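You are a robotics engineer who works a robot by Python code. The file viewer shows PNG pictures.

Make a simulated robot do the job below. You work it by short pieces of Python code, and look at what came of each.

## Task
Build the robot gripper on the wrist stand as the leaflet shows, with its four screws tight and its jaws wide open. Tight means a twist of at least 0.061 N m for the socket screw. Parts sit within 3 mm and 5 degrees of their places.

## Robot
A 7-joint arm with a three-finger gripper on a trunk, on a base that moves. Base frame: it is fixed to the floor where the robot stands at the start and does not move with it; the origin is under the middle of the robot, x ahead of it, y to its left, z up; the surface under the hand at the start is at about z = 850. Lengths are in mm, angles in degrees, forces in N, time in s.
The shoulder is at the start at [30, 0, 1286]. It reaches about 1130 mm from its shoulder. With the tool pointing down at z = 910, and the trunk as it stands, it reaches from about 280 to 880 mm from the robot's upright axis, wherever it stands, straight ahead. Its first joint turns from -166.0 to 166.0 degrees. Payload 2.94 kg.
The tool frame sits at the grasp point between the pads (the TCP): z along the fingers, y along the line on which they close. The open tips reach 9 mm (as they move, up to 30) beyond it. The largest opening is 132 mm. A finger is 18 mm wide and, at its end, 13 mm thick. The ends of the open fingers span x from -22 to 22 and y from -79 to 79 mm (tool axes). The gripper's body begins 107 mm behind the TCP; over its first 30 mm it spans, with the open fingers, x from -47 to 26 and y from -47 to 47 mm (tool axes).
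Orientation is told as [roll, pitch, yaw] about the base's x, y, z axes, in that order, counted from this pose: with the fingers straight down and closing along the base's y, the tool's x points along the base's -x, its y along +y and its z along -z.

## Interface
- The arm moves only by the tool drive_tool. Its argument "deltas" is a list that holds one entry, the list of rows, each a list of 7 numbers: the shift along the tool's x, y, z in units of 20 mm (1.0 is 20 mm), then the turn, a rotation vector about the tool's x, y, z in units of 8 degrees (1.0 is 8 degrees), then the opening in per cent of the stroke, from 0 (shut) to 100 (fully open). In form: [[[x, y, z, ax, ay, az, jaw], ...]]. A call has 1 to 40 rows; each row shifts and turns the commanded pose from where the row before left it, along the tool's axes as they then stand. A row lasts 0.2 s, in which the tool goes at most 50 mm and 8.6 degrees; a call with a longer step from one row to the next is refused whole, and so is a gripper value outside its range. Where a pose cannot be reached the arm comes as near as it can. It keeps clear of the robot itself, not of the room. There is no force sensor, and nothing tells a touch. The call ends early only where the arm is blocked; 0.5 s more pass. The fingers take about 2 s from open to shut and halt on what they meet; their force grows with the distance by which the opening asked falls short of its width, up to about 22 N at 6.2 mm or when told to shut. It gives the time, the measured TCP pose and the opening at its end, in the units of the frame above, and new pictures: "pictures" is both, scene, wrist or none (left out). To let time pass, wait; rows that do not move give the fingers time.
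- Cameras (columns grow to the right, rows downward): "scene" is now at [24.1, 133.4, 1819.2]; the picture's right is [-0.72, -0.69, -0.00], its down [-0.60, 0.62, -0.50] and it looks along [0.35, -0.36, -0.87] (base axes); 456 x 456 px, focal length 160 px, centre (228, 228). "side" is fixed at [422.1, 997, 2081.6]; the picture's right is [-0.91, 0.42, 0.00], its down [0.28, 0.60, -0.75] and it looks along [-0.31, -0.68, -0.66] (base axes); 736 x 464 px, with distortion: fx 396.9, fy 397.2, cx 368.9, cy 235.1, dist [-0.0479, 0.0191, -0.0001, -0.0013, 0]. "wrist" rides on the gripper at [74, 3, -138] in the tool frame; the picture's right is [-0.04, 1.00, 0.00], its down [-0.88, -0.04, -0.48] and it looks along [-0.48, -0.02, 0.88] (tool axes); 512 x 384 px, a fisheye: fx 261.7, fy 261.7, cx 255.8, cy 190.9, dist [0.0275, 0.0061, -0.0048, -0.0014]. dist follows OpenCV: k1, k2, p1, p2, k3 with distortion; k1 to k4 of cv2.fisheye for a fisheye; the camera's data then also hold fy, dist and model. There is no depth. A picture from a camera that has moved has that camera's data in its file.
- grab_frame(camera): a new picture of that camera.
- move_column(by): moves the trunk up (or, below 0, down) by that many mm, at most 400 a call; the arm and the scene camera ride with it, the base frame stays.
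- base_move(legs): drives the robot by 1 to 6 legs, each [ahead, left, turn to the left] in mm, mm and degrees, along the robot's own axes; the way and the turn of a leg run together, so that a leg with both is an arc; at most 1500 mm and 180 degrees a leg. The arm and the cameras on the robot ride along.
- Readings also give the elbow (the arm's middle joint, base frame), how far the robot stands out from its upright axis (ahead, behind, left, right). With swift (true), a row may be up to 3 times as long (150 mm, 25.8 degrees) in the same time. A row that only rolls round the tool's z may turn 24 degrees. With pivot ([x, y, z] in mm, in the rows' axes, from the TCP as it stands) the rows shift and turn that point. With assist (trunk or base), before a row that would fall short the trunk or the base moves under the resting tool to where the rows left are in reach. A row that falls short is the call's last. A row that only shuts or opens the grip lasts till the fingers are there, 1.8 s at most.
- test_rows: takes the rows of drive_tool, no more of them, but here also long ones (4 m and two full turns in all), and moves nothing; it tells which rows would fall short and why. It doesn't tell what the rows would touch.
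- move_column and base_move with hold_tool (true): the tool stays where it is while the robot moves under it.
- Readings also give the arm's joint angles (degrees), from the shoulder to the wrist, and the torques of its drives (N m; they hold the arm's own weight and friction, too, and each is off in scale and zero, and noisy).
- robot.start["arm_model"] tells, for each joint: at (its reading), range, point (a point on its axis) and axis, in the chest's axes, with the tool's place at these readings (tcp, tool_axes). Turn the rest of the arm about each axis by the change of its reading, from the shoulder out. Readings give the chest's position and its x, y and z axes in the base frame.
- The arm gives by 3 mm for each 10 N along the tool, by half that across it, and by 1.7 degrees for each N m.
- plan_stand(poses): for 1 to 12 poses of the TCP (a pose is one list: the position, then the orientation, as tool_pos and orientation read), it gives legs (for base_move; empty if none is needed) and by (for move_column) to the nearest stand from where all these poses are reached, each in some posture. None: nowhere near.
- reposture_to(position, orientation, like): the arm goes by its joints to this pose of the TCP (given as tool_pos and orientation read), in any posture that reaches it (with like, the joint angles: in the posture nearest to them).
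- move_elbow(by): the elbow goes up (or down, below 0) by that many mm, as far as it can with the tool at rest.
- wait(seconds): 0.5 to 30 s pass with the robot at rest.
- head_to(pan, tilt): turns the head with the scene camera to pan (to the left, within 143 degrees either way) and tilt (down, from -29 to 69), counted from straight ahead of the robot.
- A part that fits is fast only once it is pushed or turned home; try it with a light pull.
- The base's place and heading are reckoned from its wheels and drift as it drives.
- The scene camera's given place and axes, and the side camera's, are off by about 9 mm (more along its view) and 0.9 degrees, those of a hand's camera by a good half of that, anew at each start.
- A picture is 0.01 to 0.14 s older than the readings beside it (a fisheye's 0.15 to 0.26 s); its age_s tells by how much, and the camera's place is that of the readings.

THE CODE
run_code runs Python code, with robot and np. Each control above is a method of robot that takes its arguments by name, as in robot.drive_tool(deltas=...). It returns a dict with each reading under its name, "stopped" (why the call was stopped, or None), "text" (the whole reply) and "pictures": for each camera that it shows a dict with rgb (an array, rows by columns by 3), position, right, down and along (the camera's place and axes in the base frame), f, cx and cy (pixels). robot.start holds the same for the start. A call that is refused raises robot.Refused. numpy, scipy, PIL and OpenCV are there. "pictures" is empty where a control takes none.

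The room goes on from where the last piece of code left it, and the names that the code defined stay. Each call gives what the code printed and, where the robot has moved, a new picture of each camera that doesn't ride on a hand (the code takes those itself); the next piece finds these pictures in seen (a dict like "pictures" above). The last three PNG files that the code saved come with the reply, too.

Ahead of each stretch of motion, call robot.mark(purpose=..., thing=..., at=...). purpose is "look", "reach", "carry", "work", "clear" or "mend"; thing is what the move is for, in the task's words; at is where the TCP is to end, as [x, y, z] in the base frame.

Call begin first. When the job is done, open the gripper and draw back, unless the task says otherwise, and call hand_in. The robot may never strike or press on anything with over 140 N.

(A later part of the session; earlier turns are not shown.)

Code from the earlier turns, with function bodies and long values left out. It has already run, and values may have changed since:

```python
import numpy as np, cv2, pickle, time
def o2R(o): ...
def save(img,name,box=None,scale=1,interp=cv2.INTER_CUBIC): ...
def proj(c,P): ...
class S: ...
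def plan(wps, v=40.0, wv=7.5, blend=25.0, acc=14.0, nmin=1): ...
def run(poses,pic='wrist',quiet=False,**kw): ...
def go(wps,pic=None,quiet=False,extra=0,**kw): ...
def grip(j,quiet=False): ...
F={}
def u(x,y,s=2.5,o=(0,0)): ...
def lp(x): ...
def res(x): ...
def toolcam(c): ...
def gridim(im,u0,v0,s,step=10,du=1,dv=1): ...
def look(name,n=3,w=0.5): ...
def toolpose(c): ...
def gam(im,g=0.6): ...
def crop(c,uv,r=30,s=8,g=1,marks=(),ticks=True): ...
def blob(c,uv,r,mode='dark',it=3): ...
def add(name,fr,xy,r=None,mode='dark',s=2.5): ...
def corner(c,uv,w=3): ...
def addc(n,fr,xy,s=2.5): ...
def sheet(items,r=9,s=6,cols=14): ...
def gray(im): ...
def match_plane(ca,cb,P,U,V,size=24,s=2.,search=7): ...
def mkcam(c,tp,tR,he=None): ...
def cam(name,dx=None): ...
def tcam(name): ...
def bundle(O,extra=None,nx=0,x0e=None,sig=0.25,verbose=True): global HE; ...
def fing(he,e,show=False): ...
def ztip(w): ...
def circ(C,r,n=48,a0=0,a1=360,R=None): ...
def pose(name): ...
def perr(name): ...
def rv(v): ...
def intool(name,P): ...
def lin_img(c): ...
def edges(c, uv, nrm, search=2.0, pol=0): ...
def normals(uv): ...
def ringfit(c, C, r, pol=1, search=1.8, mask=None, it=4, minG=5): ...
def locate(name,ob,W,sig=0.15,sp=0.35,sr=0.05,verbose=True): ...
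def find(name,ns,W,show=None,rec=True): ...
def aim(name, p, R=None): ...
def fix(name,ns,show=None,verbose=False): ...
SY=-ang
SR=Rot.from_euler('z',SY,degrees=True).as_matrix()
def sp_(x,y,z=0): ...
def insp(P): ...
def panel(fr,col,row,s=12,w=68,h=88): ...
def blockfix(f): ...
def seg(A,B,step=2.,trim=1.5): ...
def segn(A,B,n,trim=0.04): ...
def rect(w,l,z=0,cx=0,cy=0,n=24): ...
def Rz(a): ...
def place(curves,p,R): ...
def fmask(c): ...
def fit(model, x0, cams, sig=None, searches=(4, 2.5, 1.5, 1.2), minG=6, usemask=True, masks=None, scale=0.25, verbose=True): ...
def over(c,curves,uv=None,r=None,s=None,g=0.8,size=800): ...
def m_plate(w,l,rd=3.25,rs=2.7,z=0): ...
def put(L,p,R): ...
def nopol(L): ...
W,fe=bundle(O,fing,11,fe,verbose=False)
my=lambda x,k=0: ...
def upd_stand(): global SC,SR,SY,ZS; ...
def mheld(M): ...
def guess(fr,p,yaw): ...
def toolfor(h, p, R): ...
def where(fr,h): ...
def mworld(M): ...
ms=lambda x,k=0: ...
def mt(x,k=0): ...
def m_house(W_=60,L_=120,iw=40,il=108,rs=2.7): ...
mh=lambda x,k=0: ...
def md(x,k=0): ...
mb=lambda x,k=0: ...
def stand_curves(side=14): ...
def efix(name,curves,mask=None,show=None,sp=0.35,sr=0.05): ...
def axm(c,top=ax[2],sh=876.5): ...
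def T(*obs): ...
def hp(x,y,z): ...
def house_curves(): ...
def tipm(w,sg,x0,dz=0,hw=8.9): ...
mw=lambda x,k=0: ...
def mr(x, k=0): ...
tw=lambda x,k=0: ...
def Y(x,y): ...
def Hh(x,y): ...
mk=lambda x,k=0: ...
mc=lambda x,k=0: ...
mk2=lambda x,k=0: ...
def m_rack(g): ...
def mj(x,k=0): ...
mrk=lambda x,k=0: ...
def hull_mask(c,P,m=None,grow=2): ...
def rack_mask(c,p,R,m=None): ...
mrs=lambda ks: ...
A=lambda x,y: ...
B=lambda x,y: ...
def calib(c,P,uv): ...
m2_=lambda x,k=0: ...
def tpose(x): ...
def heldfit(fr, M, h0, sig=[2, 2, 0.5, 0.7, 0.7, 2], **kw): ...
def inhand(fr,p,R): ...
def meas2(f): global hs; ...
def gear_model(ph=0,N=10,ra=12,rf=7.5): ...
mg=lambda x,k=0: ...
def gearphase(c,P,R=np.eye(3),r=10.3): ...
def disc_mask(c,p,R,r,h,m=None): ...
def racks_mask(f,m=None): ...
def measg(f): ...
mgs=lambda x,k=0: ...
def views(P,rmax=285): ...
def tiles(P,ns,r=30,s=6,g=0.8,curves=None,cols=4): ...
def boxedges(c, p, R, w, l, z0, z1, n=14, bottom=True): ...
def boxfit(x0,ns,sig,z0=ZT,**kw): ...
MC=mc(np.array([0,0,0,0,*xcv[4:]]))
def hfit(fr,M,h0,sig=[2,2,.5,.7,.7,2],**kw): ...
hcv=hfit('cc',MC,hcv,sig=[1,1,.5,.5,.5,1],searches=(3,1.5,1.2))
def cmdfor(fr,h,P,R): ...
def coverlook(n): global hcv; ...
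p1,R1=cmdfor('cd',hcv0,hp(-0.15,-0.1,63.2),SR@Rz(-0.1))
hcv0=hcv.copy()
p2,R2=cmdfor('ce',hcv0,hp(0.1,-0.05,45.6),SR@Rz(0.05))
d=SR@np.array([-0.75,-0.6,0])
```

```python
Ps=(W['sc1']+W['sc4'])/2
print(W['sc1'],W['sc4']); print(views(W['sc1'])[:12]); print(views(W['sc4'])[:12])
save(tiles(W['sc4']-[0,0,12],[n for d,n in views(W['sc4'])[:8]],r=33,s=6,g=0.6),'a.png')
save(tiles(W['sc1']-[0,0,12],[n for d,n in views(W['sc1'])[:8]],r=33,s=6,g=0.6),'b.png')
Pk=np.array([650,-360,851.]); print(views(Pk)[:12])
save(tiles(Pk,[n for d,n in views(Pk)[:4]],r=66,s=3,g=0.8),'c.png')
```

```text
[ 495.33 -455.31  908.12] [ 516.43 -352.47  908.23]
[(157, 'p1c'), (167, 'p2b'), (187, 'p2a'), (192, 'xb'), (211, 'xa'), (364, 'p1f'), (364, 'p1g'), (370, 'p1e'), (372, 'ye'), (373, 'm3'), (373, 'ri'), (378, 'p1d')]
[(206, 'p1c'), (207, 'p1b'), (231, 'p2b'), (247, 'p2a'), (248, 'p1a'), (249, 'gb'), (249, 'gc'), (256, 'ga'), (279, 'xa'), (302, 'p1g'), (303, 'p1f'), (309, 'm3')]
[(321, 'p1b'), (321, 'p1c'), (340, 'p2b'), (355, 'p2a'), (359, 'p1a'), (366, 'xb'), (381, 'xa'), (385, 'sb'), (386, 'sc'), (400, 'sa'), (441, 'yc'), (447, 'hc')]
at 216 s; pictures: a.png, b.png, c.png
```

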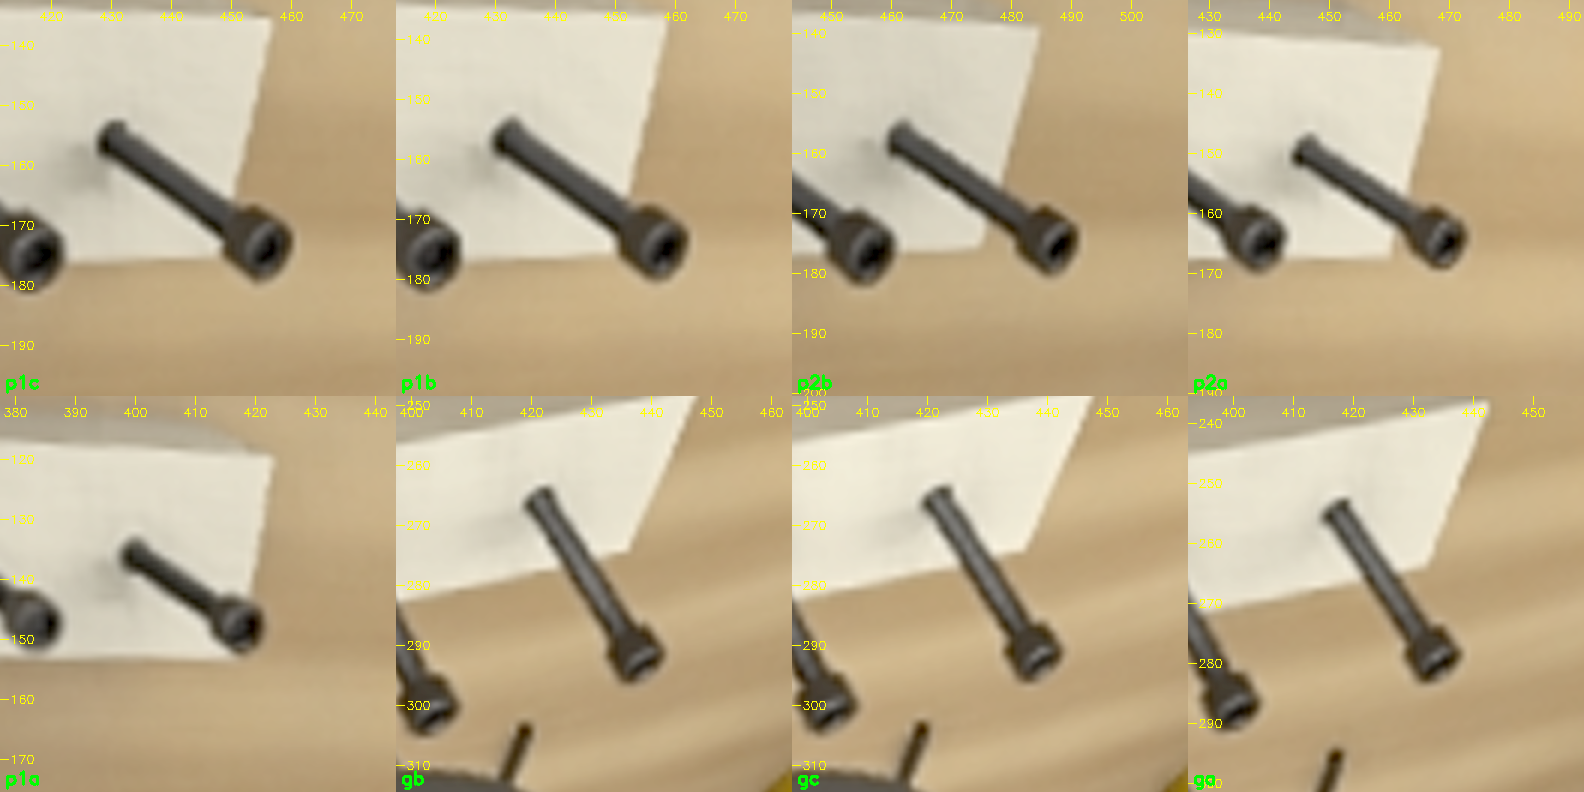

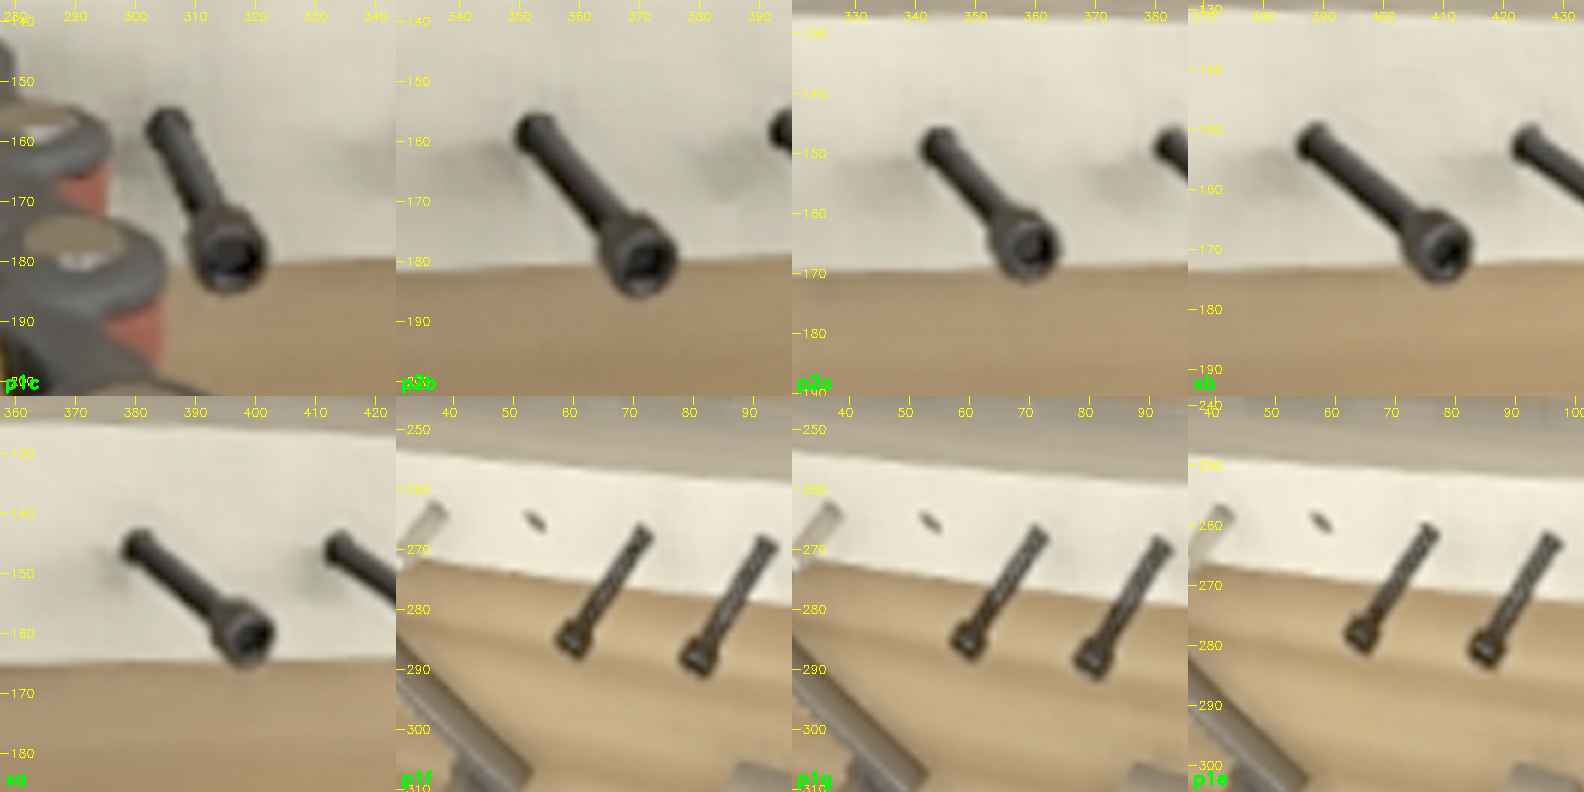

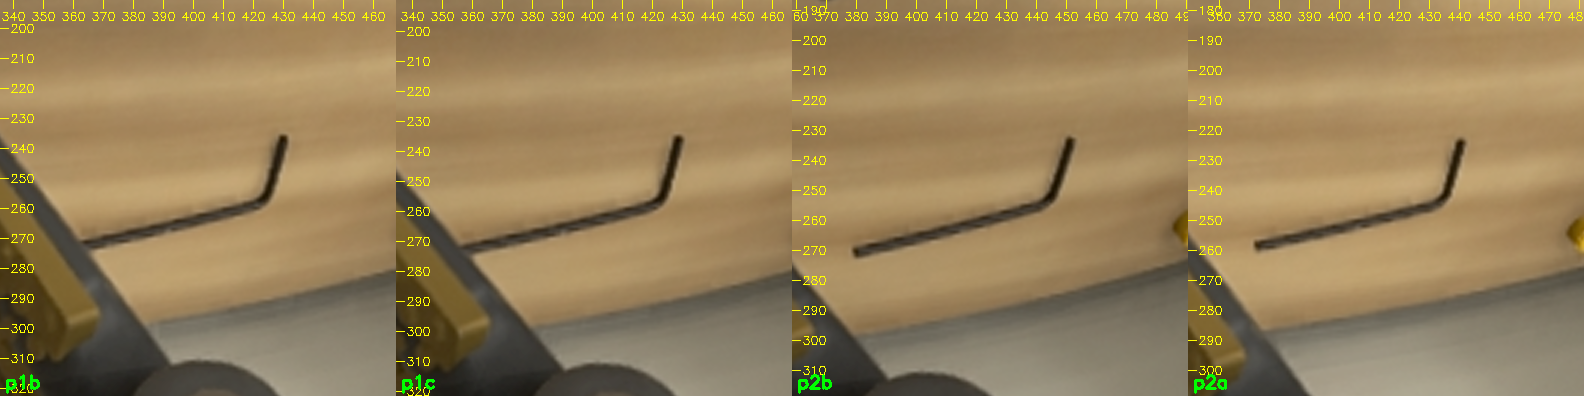

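```python
def cyl_sil(c,A,B,r,n=10,trim=0.1):
    # two silhouette lines of a cylinder from A to B
    a=(B-A)/np.linalg.norm(B-A); v=c['position']-A; v=v-a*(v@a); d=np.linalg.norm(v); v/=d; s=np.cross(a,v); k=r/d
    return [segn(A+r*(k*v+sg*np.sqrt(1-k*k)*s),B+r*(k*v+sg*np.sqrt(1-k*k)*s),n,trim) for sg in(-1,1)]
def cyl_arc(c,A,a,r,far,n=12,span=80):
    v=c['position']-A; v=v-a*(v@a); v/=np.linalg.norm(v); s=np.cross(a,v); t=np.radians(np.linspace(-span,span,n))
    return A+r*((-1 if far else 1)*np.cos(t)[:,None]*v+np.sin(t)[:,None]*s)
def screw_curves(c,Tp,a,rh=3.5,hh=4,rs=2,l0=12,l1=30,top=True,nsh=14):
    # Tp: centre of head top; a: unit axis pointing to the tip
    L=cyl_sil(c,Tp+a*l0,Tp+a*l1,rs,nsh,0.)
    if top:
        L+=[cyl_arc(c,Tp,a,rh,True,16,88)]+cyl_sil(c,Tp,Tp+a*hh,rh,4)
        ar=cyl_arc(c,Tp+a*hh,a,rh,False,19,88); L+=[ar[:4],ar[-4:]]
    return L
def axis(x): 
    a=np.array([np.tan(np.radians(x[0])),np.tan(np.radians(x[1])),-1.]); return a/np.linalg.norm(a)
SCR=[]
for i in range(4):
    P=W['sc1']+(W['sc4']-W['sc1'])*i/3
    ns=[n for n in ['p1c','p2b','p2a','xb','xa','gb','ga','p1f','p1a'] if n in [b for a,b in views(P)] and not(i==0 and n=='p1c')]
    cs=[cam(n) for n in ns]
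    M=lambda x,k:screw_curves(cs[k],x[:3],axis(x[3:5]),x[5],x[6],x[7])
    x=fit(M,[*P,0,0,3.5,4,2],cs,sig=[2,2,2,2,2,1,1,1],searches=(2.5,1.5,1.2)); SCR.append(x); print(ns)
    if i in(0,3): save(np.hstack([over(c,M(x,k),size=400,g=0.6) for k,c in enumerate(cs[:4])]),'a.png' if i==0 else 'b.png')
```

```text
fit [ 495.77 -455.43  910.08    0.16    0.18    3.86    4.02    2.27] sd [0.05 0.04 0.09 0.2  0.17 0.03 0.21 0.02] n 300 inl 1.00 med 0.14
['p2b', 'p2a', 'xb', 'xa', 'p1f']
fit [ 502.62 -421.18  910.15    0.19    0.16    3.84    4.09    2.28] sd [0.05 0.04 0.07 0.17 0.17 0.03 0.18 0.02] n 420 inl 1.00 med 0.13
['p1c', 'p2b', 'p2a', 'xb', 'xa', 'p1f', 'p1a']
fit [ 509.6  -386.87  910.15    0.09    0.14    3.84    4.11    2.29] sd [0.05 0.05 0.07 0.16 0.19 0.03 0.16 0.02] n 420 inl 0.99 med 0.11
['p1c', 'p2b', 'p2a', 'xb', 'xa', 'p1f', 'p1a']
fit [ 516.62 -352.33  910.11    0.06   -0.06    3.84    4.37    2.28] sd [0.04 0.05 0.06 0.16 0.2  0.03 0.14 0.02] n 480 inl 0.91 med 0.12
['p1c', 'p2b', 'p2a', 'xa', 'gb', 'ga', 'p1f', 'p1a']
at 216 s; pictures: a.png, b.png
```

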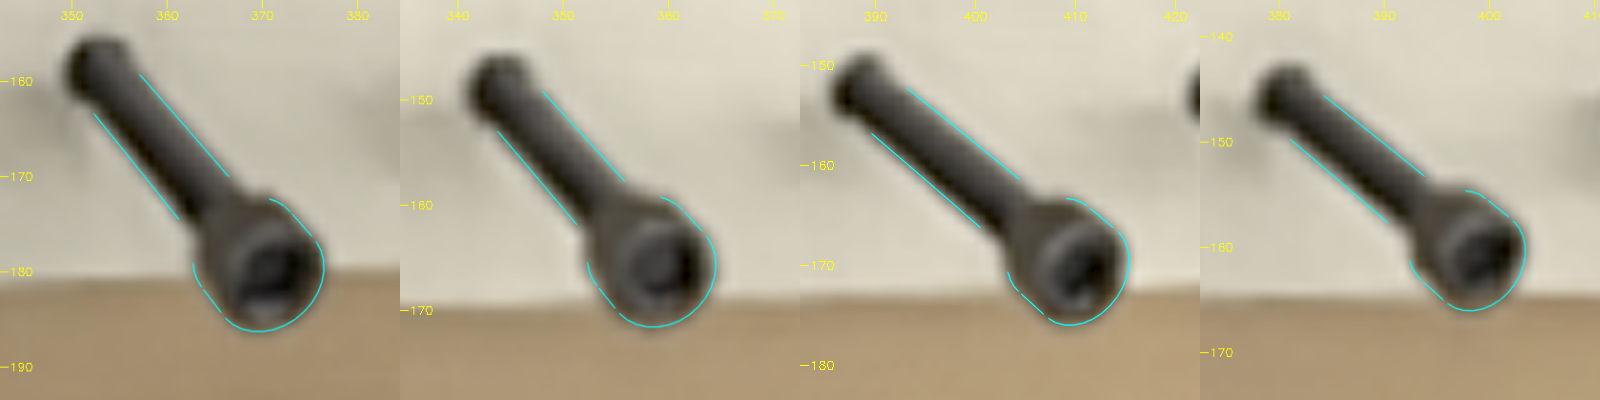

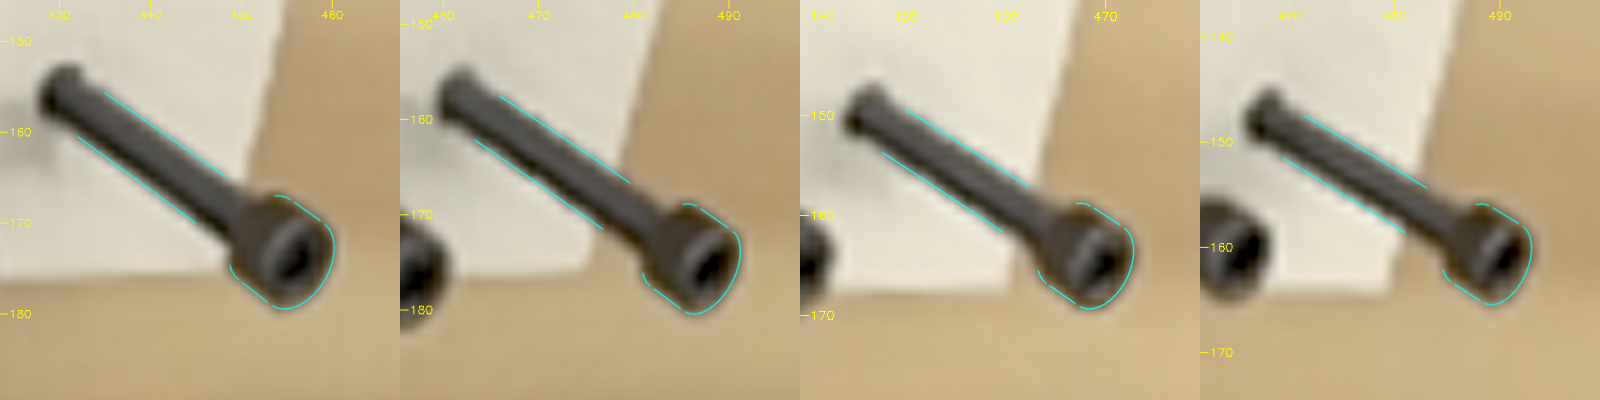

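```python
def RY(psi): return o2R([0,0,SY+psi])
def tcp_for(P,R,t): return np.asarray(P,float)-R@np.asarray(t,float)
robot.mark(purpose='clear',thing='cover',at=[411,-168,1005])
grip(100,quiet=True)
go([(S.p+[0,0,22],None,100)],v=14,acc=10,quiet=True)
Rs=RY(0); pt=tcp_for(SCR[3][:3]+[0,0,12],Rs,[6.5,0,22.1])
p,R=aim('xa',pt,Rs)
robot.mark(purpose='reach',thing='socket screw',at=[float(round(a)) for a in pt-[0,0,12]])
go([(S.p+[4,-8,34],None,100),(p+[-10,20,50],R,14),(p,R,14)],v=36,acc=12,blend=30,extra=2)
look('k1a'); save(F['k1a']['rgb'],'b.png',scale=2)
def scr_curves(c,idx): return sum([screw_curves(c,SCR[i][:3],axis([0,0]),3.84,4.1,2.28) for i in idx],[])
c=cam('k1a'); efix('k1a',scr_curves(c,range(4)),fmask(c),show='a.png')
print(intool('k1a',SCR[3][:3]))
```

```text
t 220.3 pos [525.0, -354.1, 944.6] ori [0.5, 0.1, -11.6] w 19.0 err [-0.4 -0.8  3. ] [ 0.31 -0.06 -0.08] 
  q [35.9, 29.2, 37.6, 77.9, 0.9, 35.2, -25.0] tq [-0.39, -32.51, -21.6, -10.83, -0.06, -0.14, -0.03] chest z 1283.1
k1a efix dx [-0.07  0.33  0.65 -0.01  0.01  0.01] pose [ 524.92 -353.5   944.68] [  0.53   0.09 -11.66] err [-0.43 -0.18  3.09] [ 0.34 -0.08 -0.15]
[ 8.32 -0.86 34.57]
at 221 s; pictures: scene, side, b.png, a.png
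```

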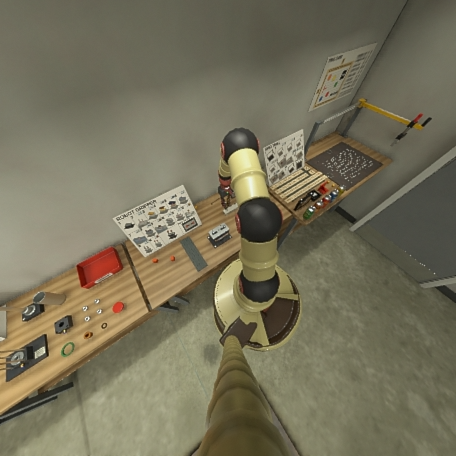

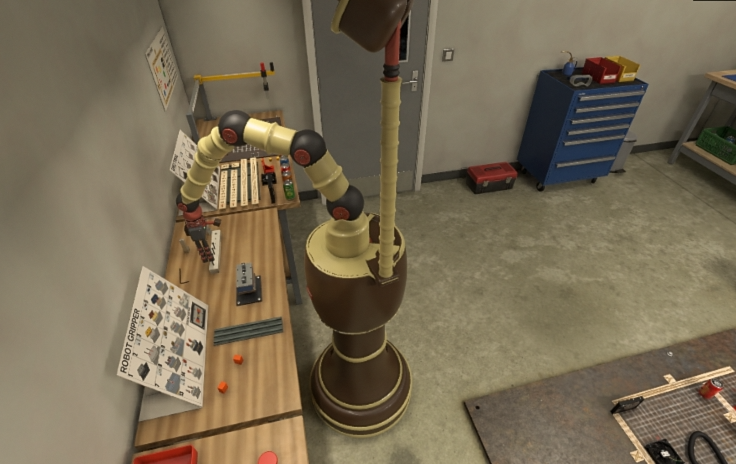

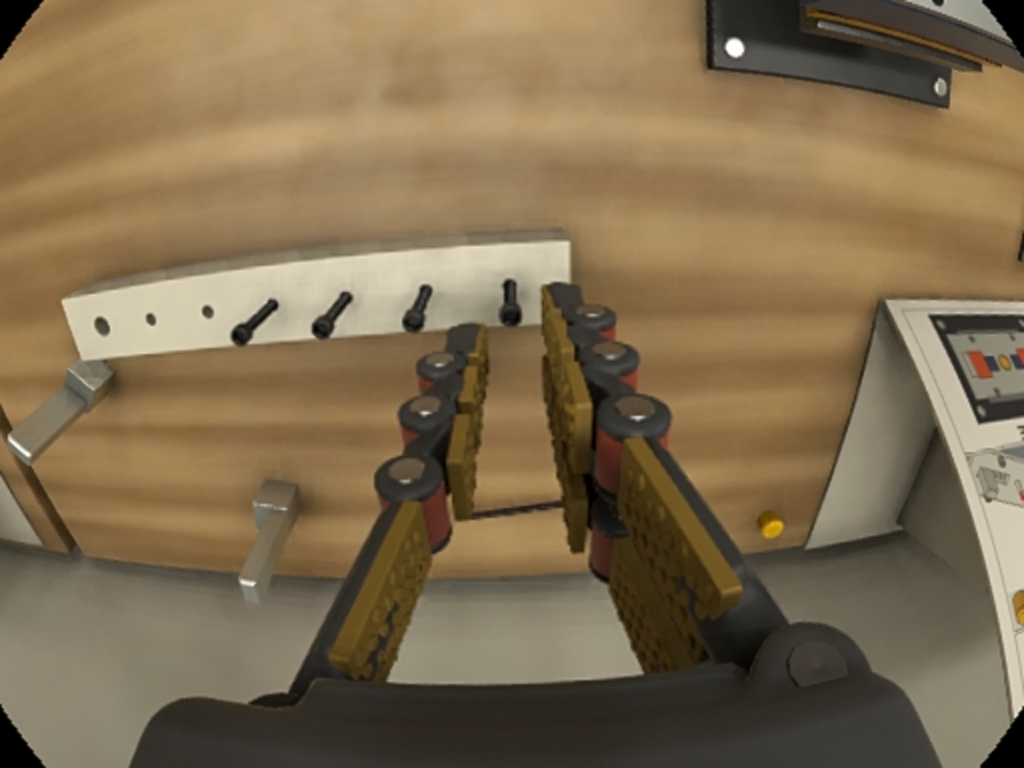

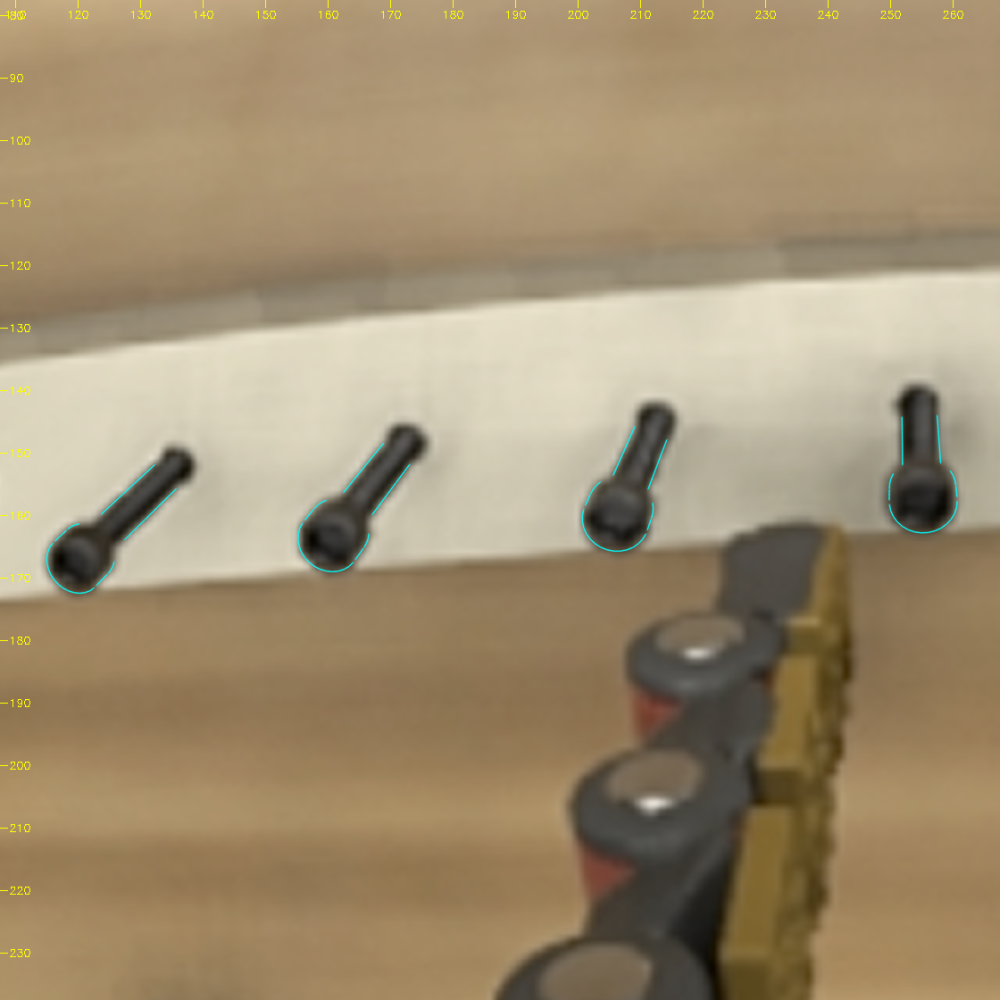

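```python
p,R=aim('k1a',tcp_for(SCR[3][:3],Rs,[6.5,0,22.0]),Rs)
go([(p+[0,0,7],R,14),(p,R,14)],v=6,acc=5,blend=2,extra=1,quiet=True)
grip(0)
look('k1b'); c=cam('k1b'); efix('k1b',scr_curves(c,range(3)),fmask(c))
print(intool('k1b',SCR[3][:3]))
c=cam('k1b'); save(crop(c,proj(c,SCR[3][:3]),45,10,0.6,[proj(c,q) for q in scr_curves(c,[3])]),'a.png')
```

```text
t 223.8 pos [524.5, -353.3, 933.4] ori [-0.2, 0.0, -11.6] w 8.1 err [1.1 0.1 4.4] [ 0.14 -0.04 -0.31] 
  q [35.7, 30.0, 38.1, 77.8, -0.1, 33.8, -23.9] tq [-0.21, -32.0, -21.54, -10.41, -0.05, 0.01, -0.12] chest z 1283.1
k1b efix dx [-0.47 -0.35  0.12 -0.01  0.01 -0.01] pose [ 523.6  -353.3   932.26] [ -0.1    0.03 -11.59] err [0.18 0.14 3.24] [ 0.24 -0.03 -0.31]
[ 7.02 -0.42 22.15]
at 224 s; pictures: scene, side, a.png
```

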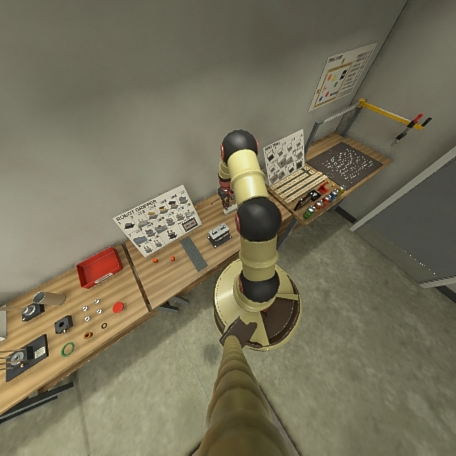

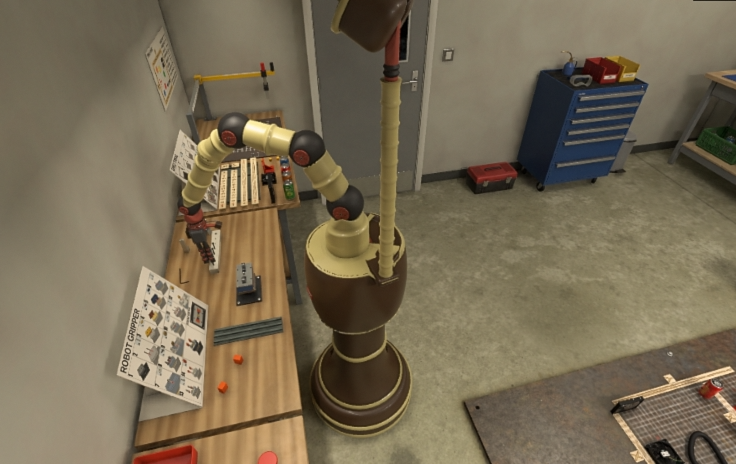

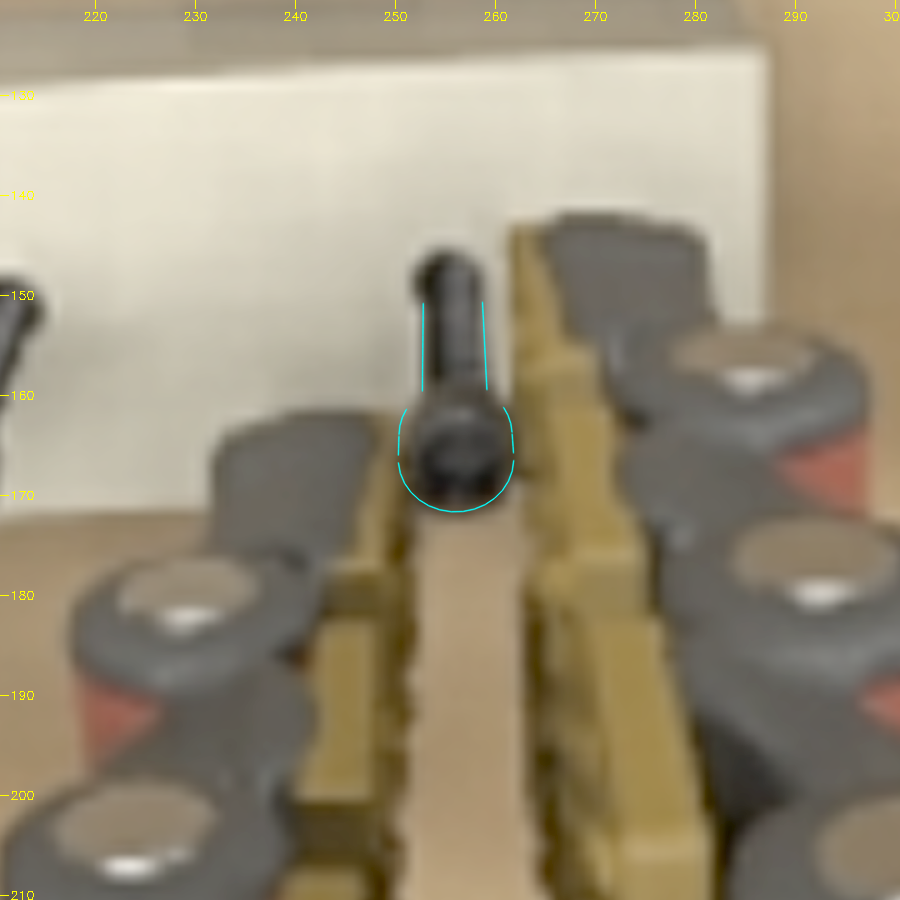

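```python
ZC=46.9
HS={1:(25.2,30),2:(25.2,-30),3:(-25.2,30),4:(-25.2,-30)}
hs=intool('k1b',SCR[3][:3]); hs[1]=-0.2; as_=pose('k1b')[1].T@np.array([0,0,-1.])
pt=tcp_for(hp(*HS[2],ZC+4),Rs,hs+60*as_); p,R=aim('ce',pt,Rs)
robot.mark(purpose='carry',thing='socket screw',at=[float(round(a)) for a in pt-[0,0,52]])
ps=plan([(S.p+[0,0,32],None,0)],v=12,acc=6)[:-1]
p0=S.p.copy(); S.p=ps[-1][0]
ps+=plan([(p0+[0,0,75],None,0),(p+[12,-22,16],R,0),(p,R,0)],v=32,acc=11,blend=30); S.p=p0
run(ps+[ps[-1]],pic=None)
look('k1c'); save(F['k1c']['rgb'],'b.png',scale=2)
c=tcam('k1c'); save(crop(c,proj(c,hs+50*as_),40,11,0.7,[proj(c,q) for q in screw_curves(c,hs,as_,3.84,4.1,2.28,12,58)]+[proj(c,hs+L*as_) for L in(50,55,60)]),'a.png')
```

```text
t 228.1 pos [436.5, -203.1, 1034.3] ori [-0.2, 0.0, -11.6] w 8.1 err [0.  0.5 3.1] [ 0.13 -0.22 -0.18] 
  q [26.6, 3.1, 42.1, 103.4, -0.2, 31.1, -14.9] tq [-0.09, -21.02, -18.99, -9.43, -0.14, 0.0, 0.01] chest z 1283.1
at 229 s; pictures: scene, side, b.png, a.png
```

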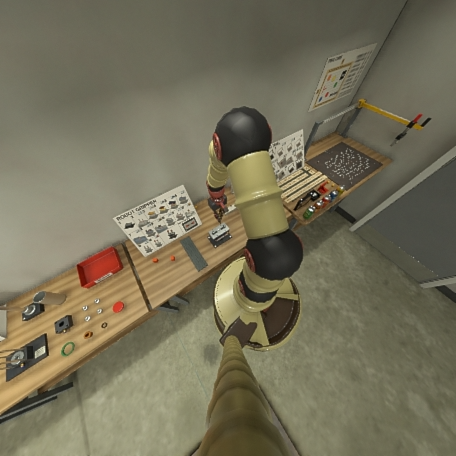

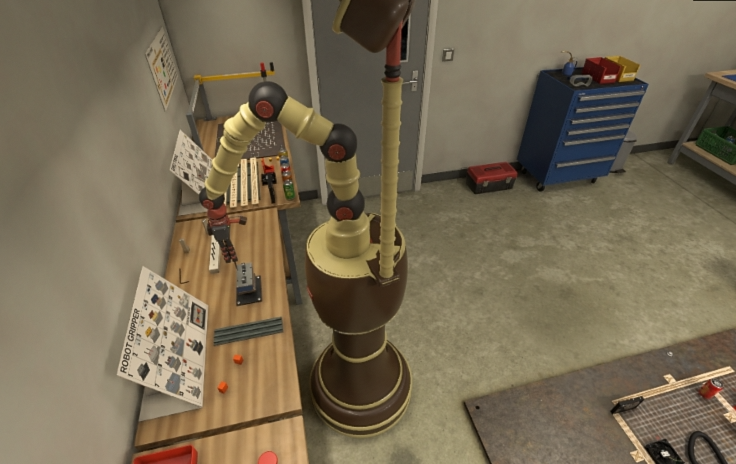

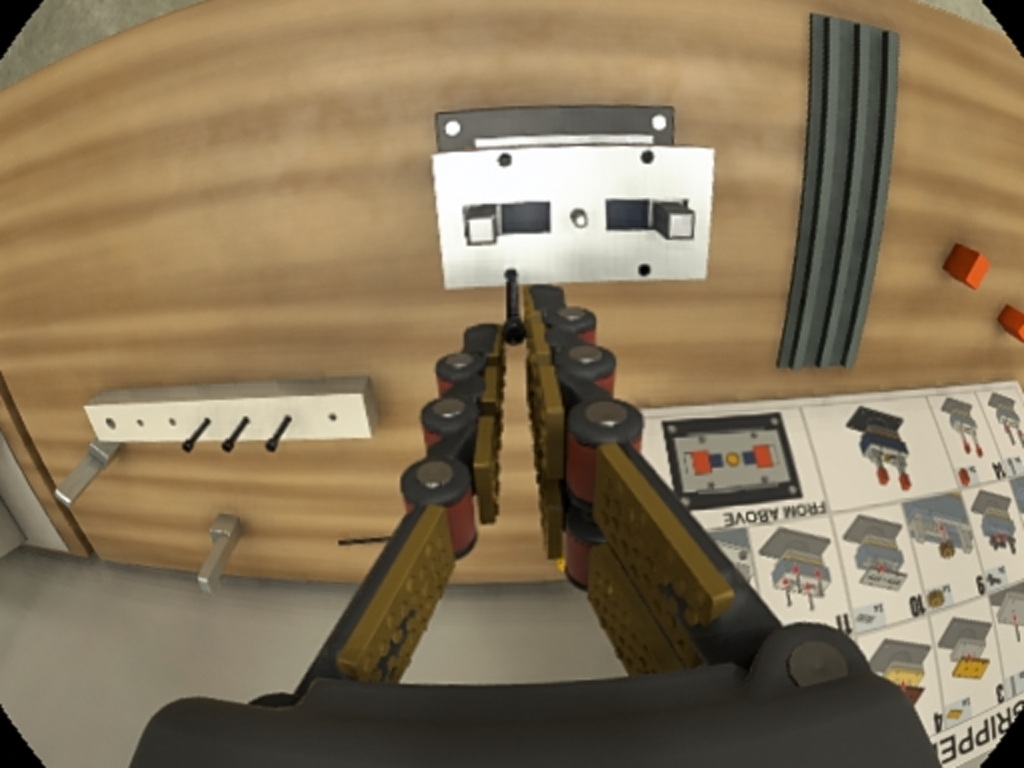

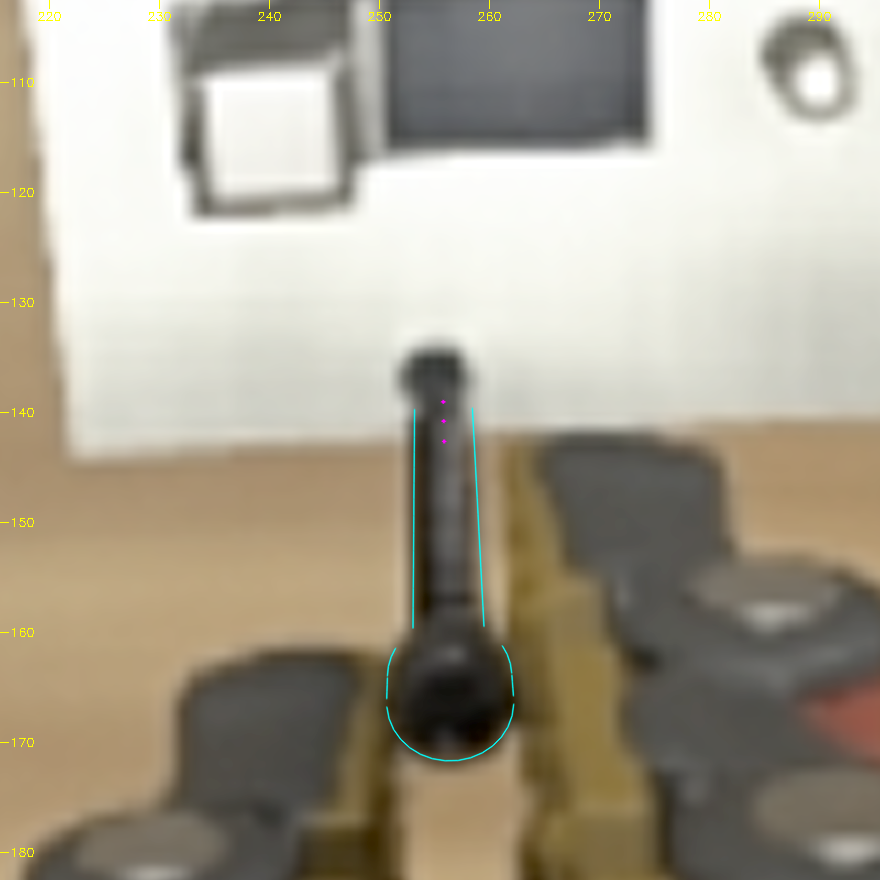

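```python
def post_mask(c,m):
    for (px,py) in POSTS:
        m=hull_mask(c,np.array([sp_(px+a,py+b,z) for a in(-6.5,6.5) for b in(-6.5,6.5) for z in(ZC,66)]),m)
    return hull_mask(c,np.vstack([circ(sp_(0,0,z),3.6,12) for z in(ZC,57)]),m)
POSTS=[(-0.5,-40.8),(0,40.2)]
def screw_mask(c,Tp,a,m,L=61,rs=2.3):
    m=hull_mask(c,np.vstack([circ(Tp+a*l,rs,12) for l in(0,L)]),m)
    return hull_mask(c,np.vstack([circ(Tp+a*l,4,12) for l in(0,4.5)]),m)
def coverM(x,k=0): return put(MC,sp_(x[0],x[1],x[2]),SR@Rz(x[3]))
n='k1c'; c=cam(n); P,R_=pose(n)
m=screw_mask(c,P+R_@hs,R_@as_,post_mask(c,fmask(c)))
mcv=hull_mask(c,np.vstack([np.vstack(put(rect(61,121),sp_(0,0,z),SR)) for z in(ZC,12)]),m.copy())
efix(n,stand_curves(),mcv)
c=cam(n); XC=fit(coverM,[0,0,ZC,0],[c],sig=[1,1,1,1],masks=[m],searches=(2.5,1.5,1.2))
save(over(c,coverM(XC)+stand_curves(),size=1000),'a.png')
def hole(i,z=None): return sp_(XC[0],XC[1],XC[2] if z is None else z)+SR@Rz(XC[3])@np.array([*HS[i],0])
tc=tcam(n)
def sfit(n,hs,as_,l1=48):
    tc=tcam(n)
    def M(x,k): 
        a=as_+[0,x[2]/57.3,0]; return screw_curves(tc,hs+[x[0],x[1],0],a,3.84,4.1,2.28,14,l1,nsh=20)[:3]
    x=fit(M,[0,0,0],[tc],sig=[.5,.5,.7],usemask=False,searches=(2,1.2)); return hs+[x[0],x[1],0],as_+[0,x[2]/57.3,0]
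h2,a2=sfit(n,hs,as_); P,R_=pose(n)
print('hs',hs,h2,a2,'hole in tool',intool(n,hole(2)),'tip60 - hole (stand)',(P+R_@(h2+60*a2)-hole(2))@SR,'axis',R_@a2@SR)
```

```text
k1c efix dx [ 0.42  0.33  0.16  0.03 -0.02 -0.02] pose [ 436.8  -203.1  1033.89] [ -0.1    0.02 -11.66] err [0.34 0.46 2.65] [ 0.23 -0.22 -0.24]
fit [-0.86 -0.06 46.54  0.02] sd [0.04 0.03 0.12 0.05] n 179 inl 0.99 med 0.10
fit [-0.33 -0.18 -0.13] sd [0.08 0.07 0.15] n 56 inl 0.96 med 0.17
hs [ 7.02 -0.2  22.15] [ 6.7  -0.38 22.15] [-0. -0.  1.] hole in tool [ 7.88 -0.59 85.76] tip60 - hole (stand) [1.21 0.18 3.61] axis [ 0. -0. -1.]
at 229 s; pictures: a.png
```

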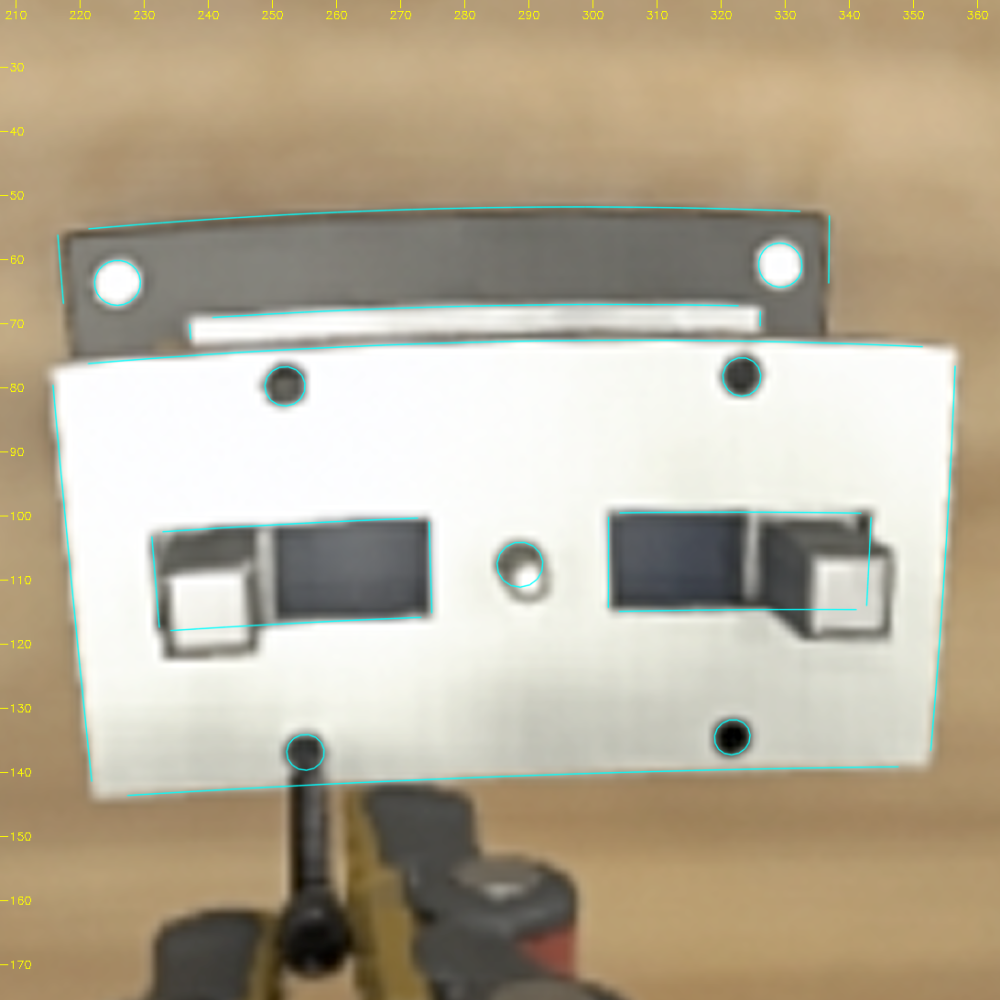

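```python
hs=(hs+h2)/2; hs[1]=h2[1]; as_=a2
def tipcmd(fr,i,dz,off=(0,0),L=60,psi=0):
    R=RY(psi); 
    return aim(fr,tcp_for(hole(i)+SR@np.array([off[0],off[1],dz]),R,hs+L*as_),R)
p1,R1=tipcmd('k1c',2,2,(0.1,0)); p2,R2=tipcmd('k1c',2,-4,(0.1,0))
go([(p1,R1,0),(p2,R2,0)],v=2,acc=2,blend=0.3,extra=1)
def slook(n,i,l1=45):
    global XC
    look(n); c=cam(n); P,R_=pose(n)
    m=screw_mask(c,P+R_@hs,R_@as_,post_mask(c,fmask(c)))
    for j in INS: m=hull_mask(c,np.vstack([circ(hole(j,z),4.2,12) for z in(ZC,ZC+INS[j])]),m)
    mcv=hull_mask(c,np.vstack([np.vstack(put(rect(61,121),sp_(0,0,z),SR)) for z in(ZC,12)]),m.copy())
    efix(n,stand_curves(),mcv)
    c=cam(n); XC=fit(coverM,[*XC[:2],46.6,XC[3]],[c],sig=[1,1,.15,1],masks=[m],searches=(2.5,1.5,1.2))
    P,R_=pose(n); print('tip60 - hole',(P+R_@(hs+60*as_)-hole(i))@SR,'head top above cover %.2f'%((P+R_@hs)[2]-hole(i)[2]))
    q=proj(c,hole(i))/2+proj(c,P+R_@hs)/2
    save(np.hstack([crop(c,q,30,12,0.7,[proj(c,a) for a in screw_curves(c,P+R_@hs,R_@as_,3.84,4.1,2.28,12,l1)+[circ(hole(i),2.7)]]),crop(c,q,30,12,0.7)]),'a.png')
INS={}
slook('k1d',2)
```

```text
t 229.6 pos [435.9, -204.7, 1027.9] ori [-0.1, 0.1, -11.3] w 8.1 err [ 0.5 -1.   4.3] [ 0.15 -0.1  -0.1 ] 
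  q [26.9, 3.7, 42.5, 103.3, -0.1, 30.4, -15.4] tq [-0.67, -22.17, -18.94, -8.76, -0.19, 0.05, -0.03] chest z 1283.1
k1d efix dx [-0.01  0.38  0.12  0.03 -0.   -0.02] pose [ 435.57 -203.95 1027.49] [ -0.09   0.13 -11.33] err [ 0.14 -0.29  3.86] [ 0.17 -0.07 -0.13]
fit [-0.79  0.05 46.51  0.04] sd [0.03 0.03 0.09 0.05] n 178 inl 1.00 med 0.12
tip60 - hole [-0.21 -1.04 -2.74] head top above cover 57.26
at 230 s; pictures: scene, side, a.png
```

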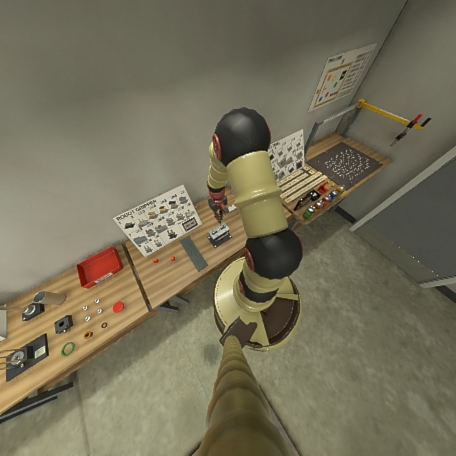

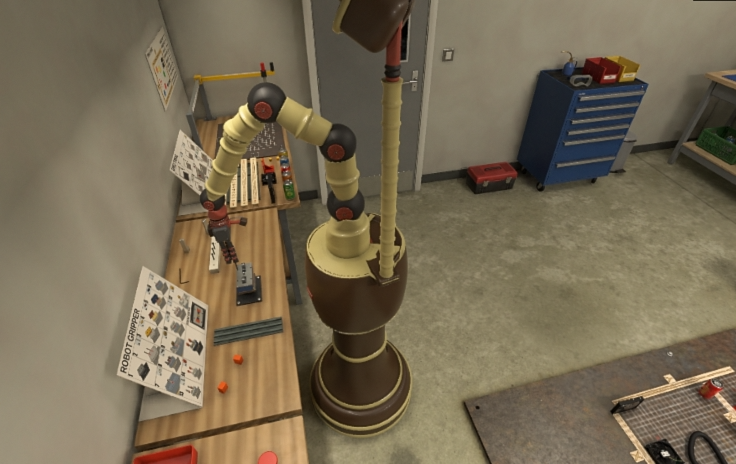

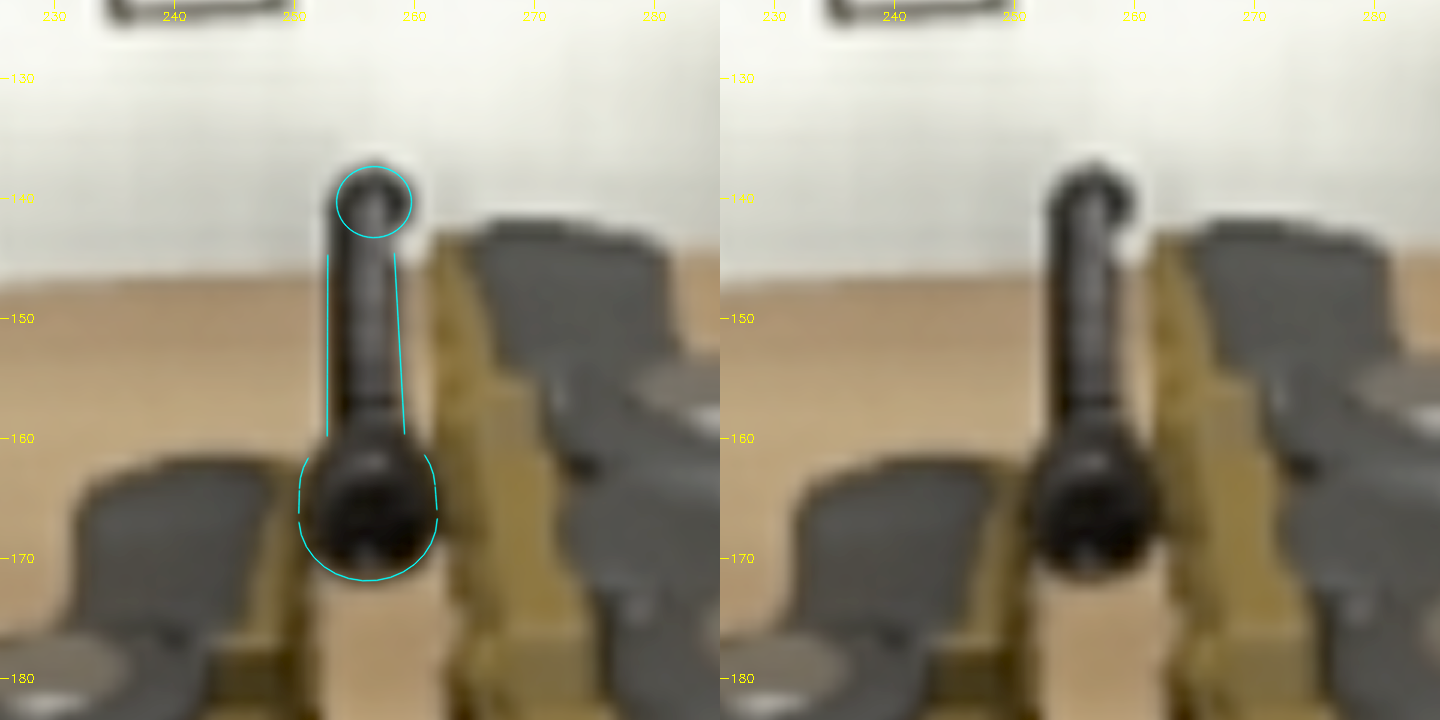

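```python
d=SR@np.array([0.2,0.8,0]); p0=S.p.copy()
go([(p0+d+[0,0,0.3],None,0),(p0+d+[0,0,-6],None,0)],v=1.8,acc=1.2,blend=0.2,extra=1)
slook('k1e',2)
```

```text
t 231.4 pos [436.4, -202.8, 1020.6] ori [-0.1, 0.1, -11.3] w 8.1 err [0.6 0.1 3. ] [ 0.15 -0.1  -0.1 ] 
  q [26.7, 4.1, 43.0, 103.2, -0.2, 29.6, -15.3] tq [-0.61, -22.58, -18.48, -9.2, -0.06, 0.03, -0.03] chest z 1283.1
k1e efix dx [-0.32 -0.54  0.08 -0.03  0.01  0.02] pose [ 435.28 -202.48 1020.66] [ -0.08   0.12 -11.35] err [-0.5   0.43  3.03] [ 0.17 -0.08 -0.15]
fit [-0.81  0.18 46.29  0.05] sd [0.03 0.03 0.09 0.05] n 180 inl 0.99 med 0.13
tip60 - hole [-0.76  0.22 -9.35] head top above cover 50.65
at 232 s; pictures: scene, side, a.png
```

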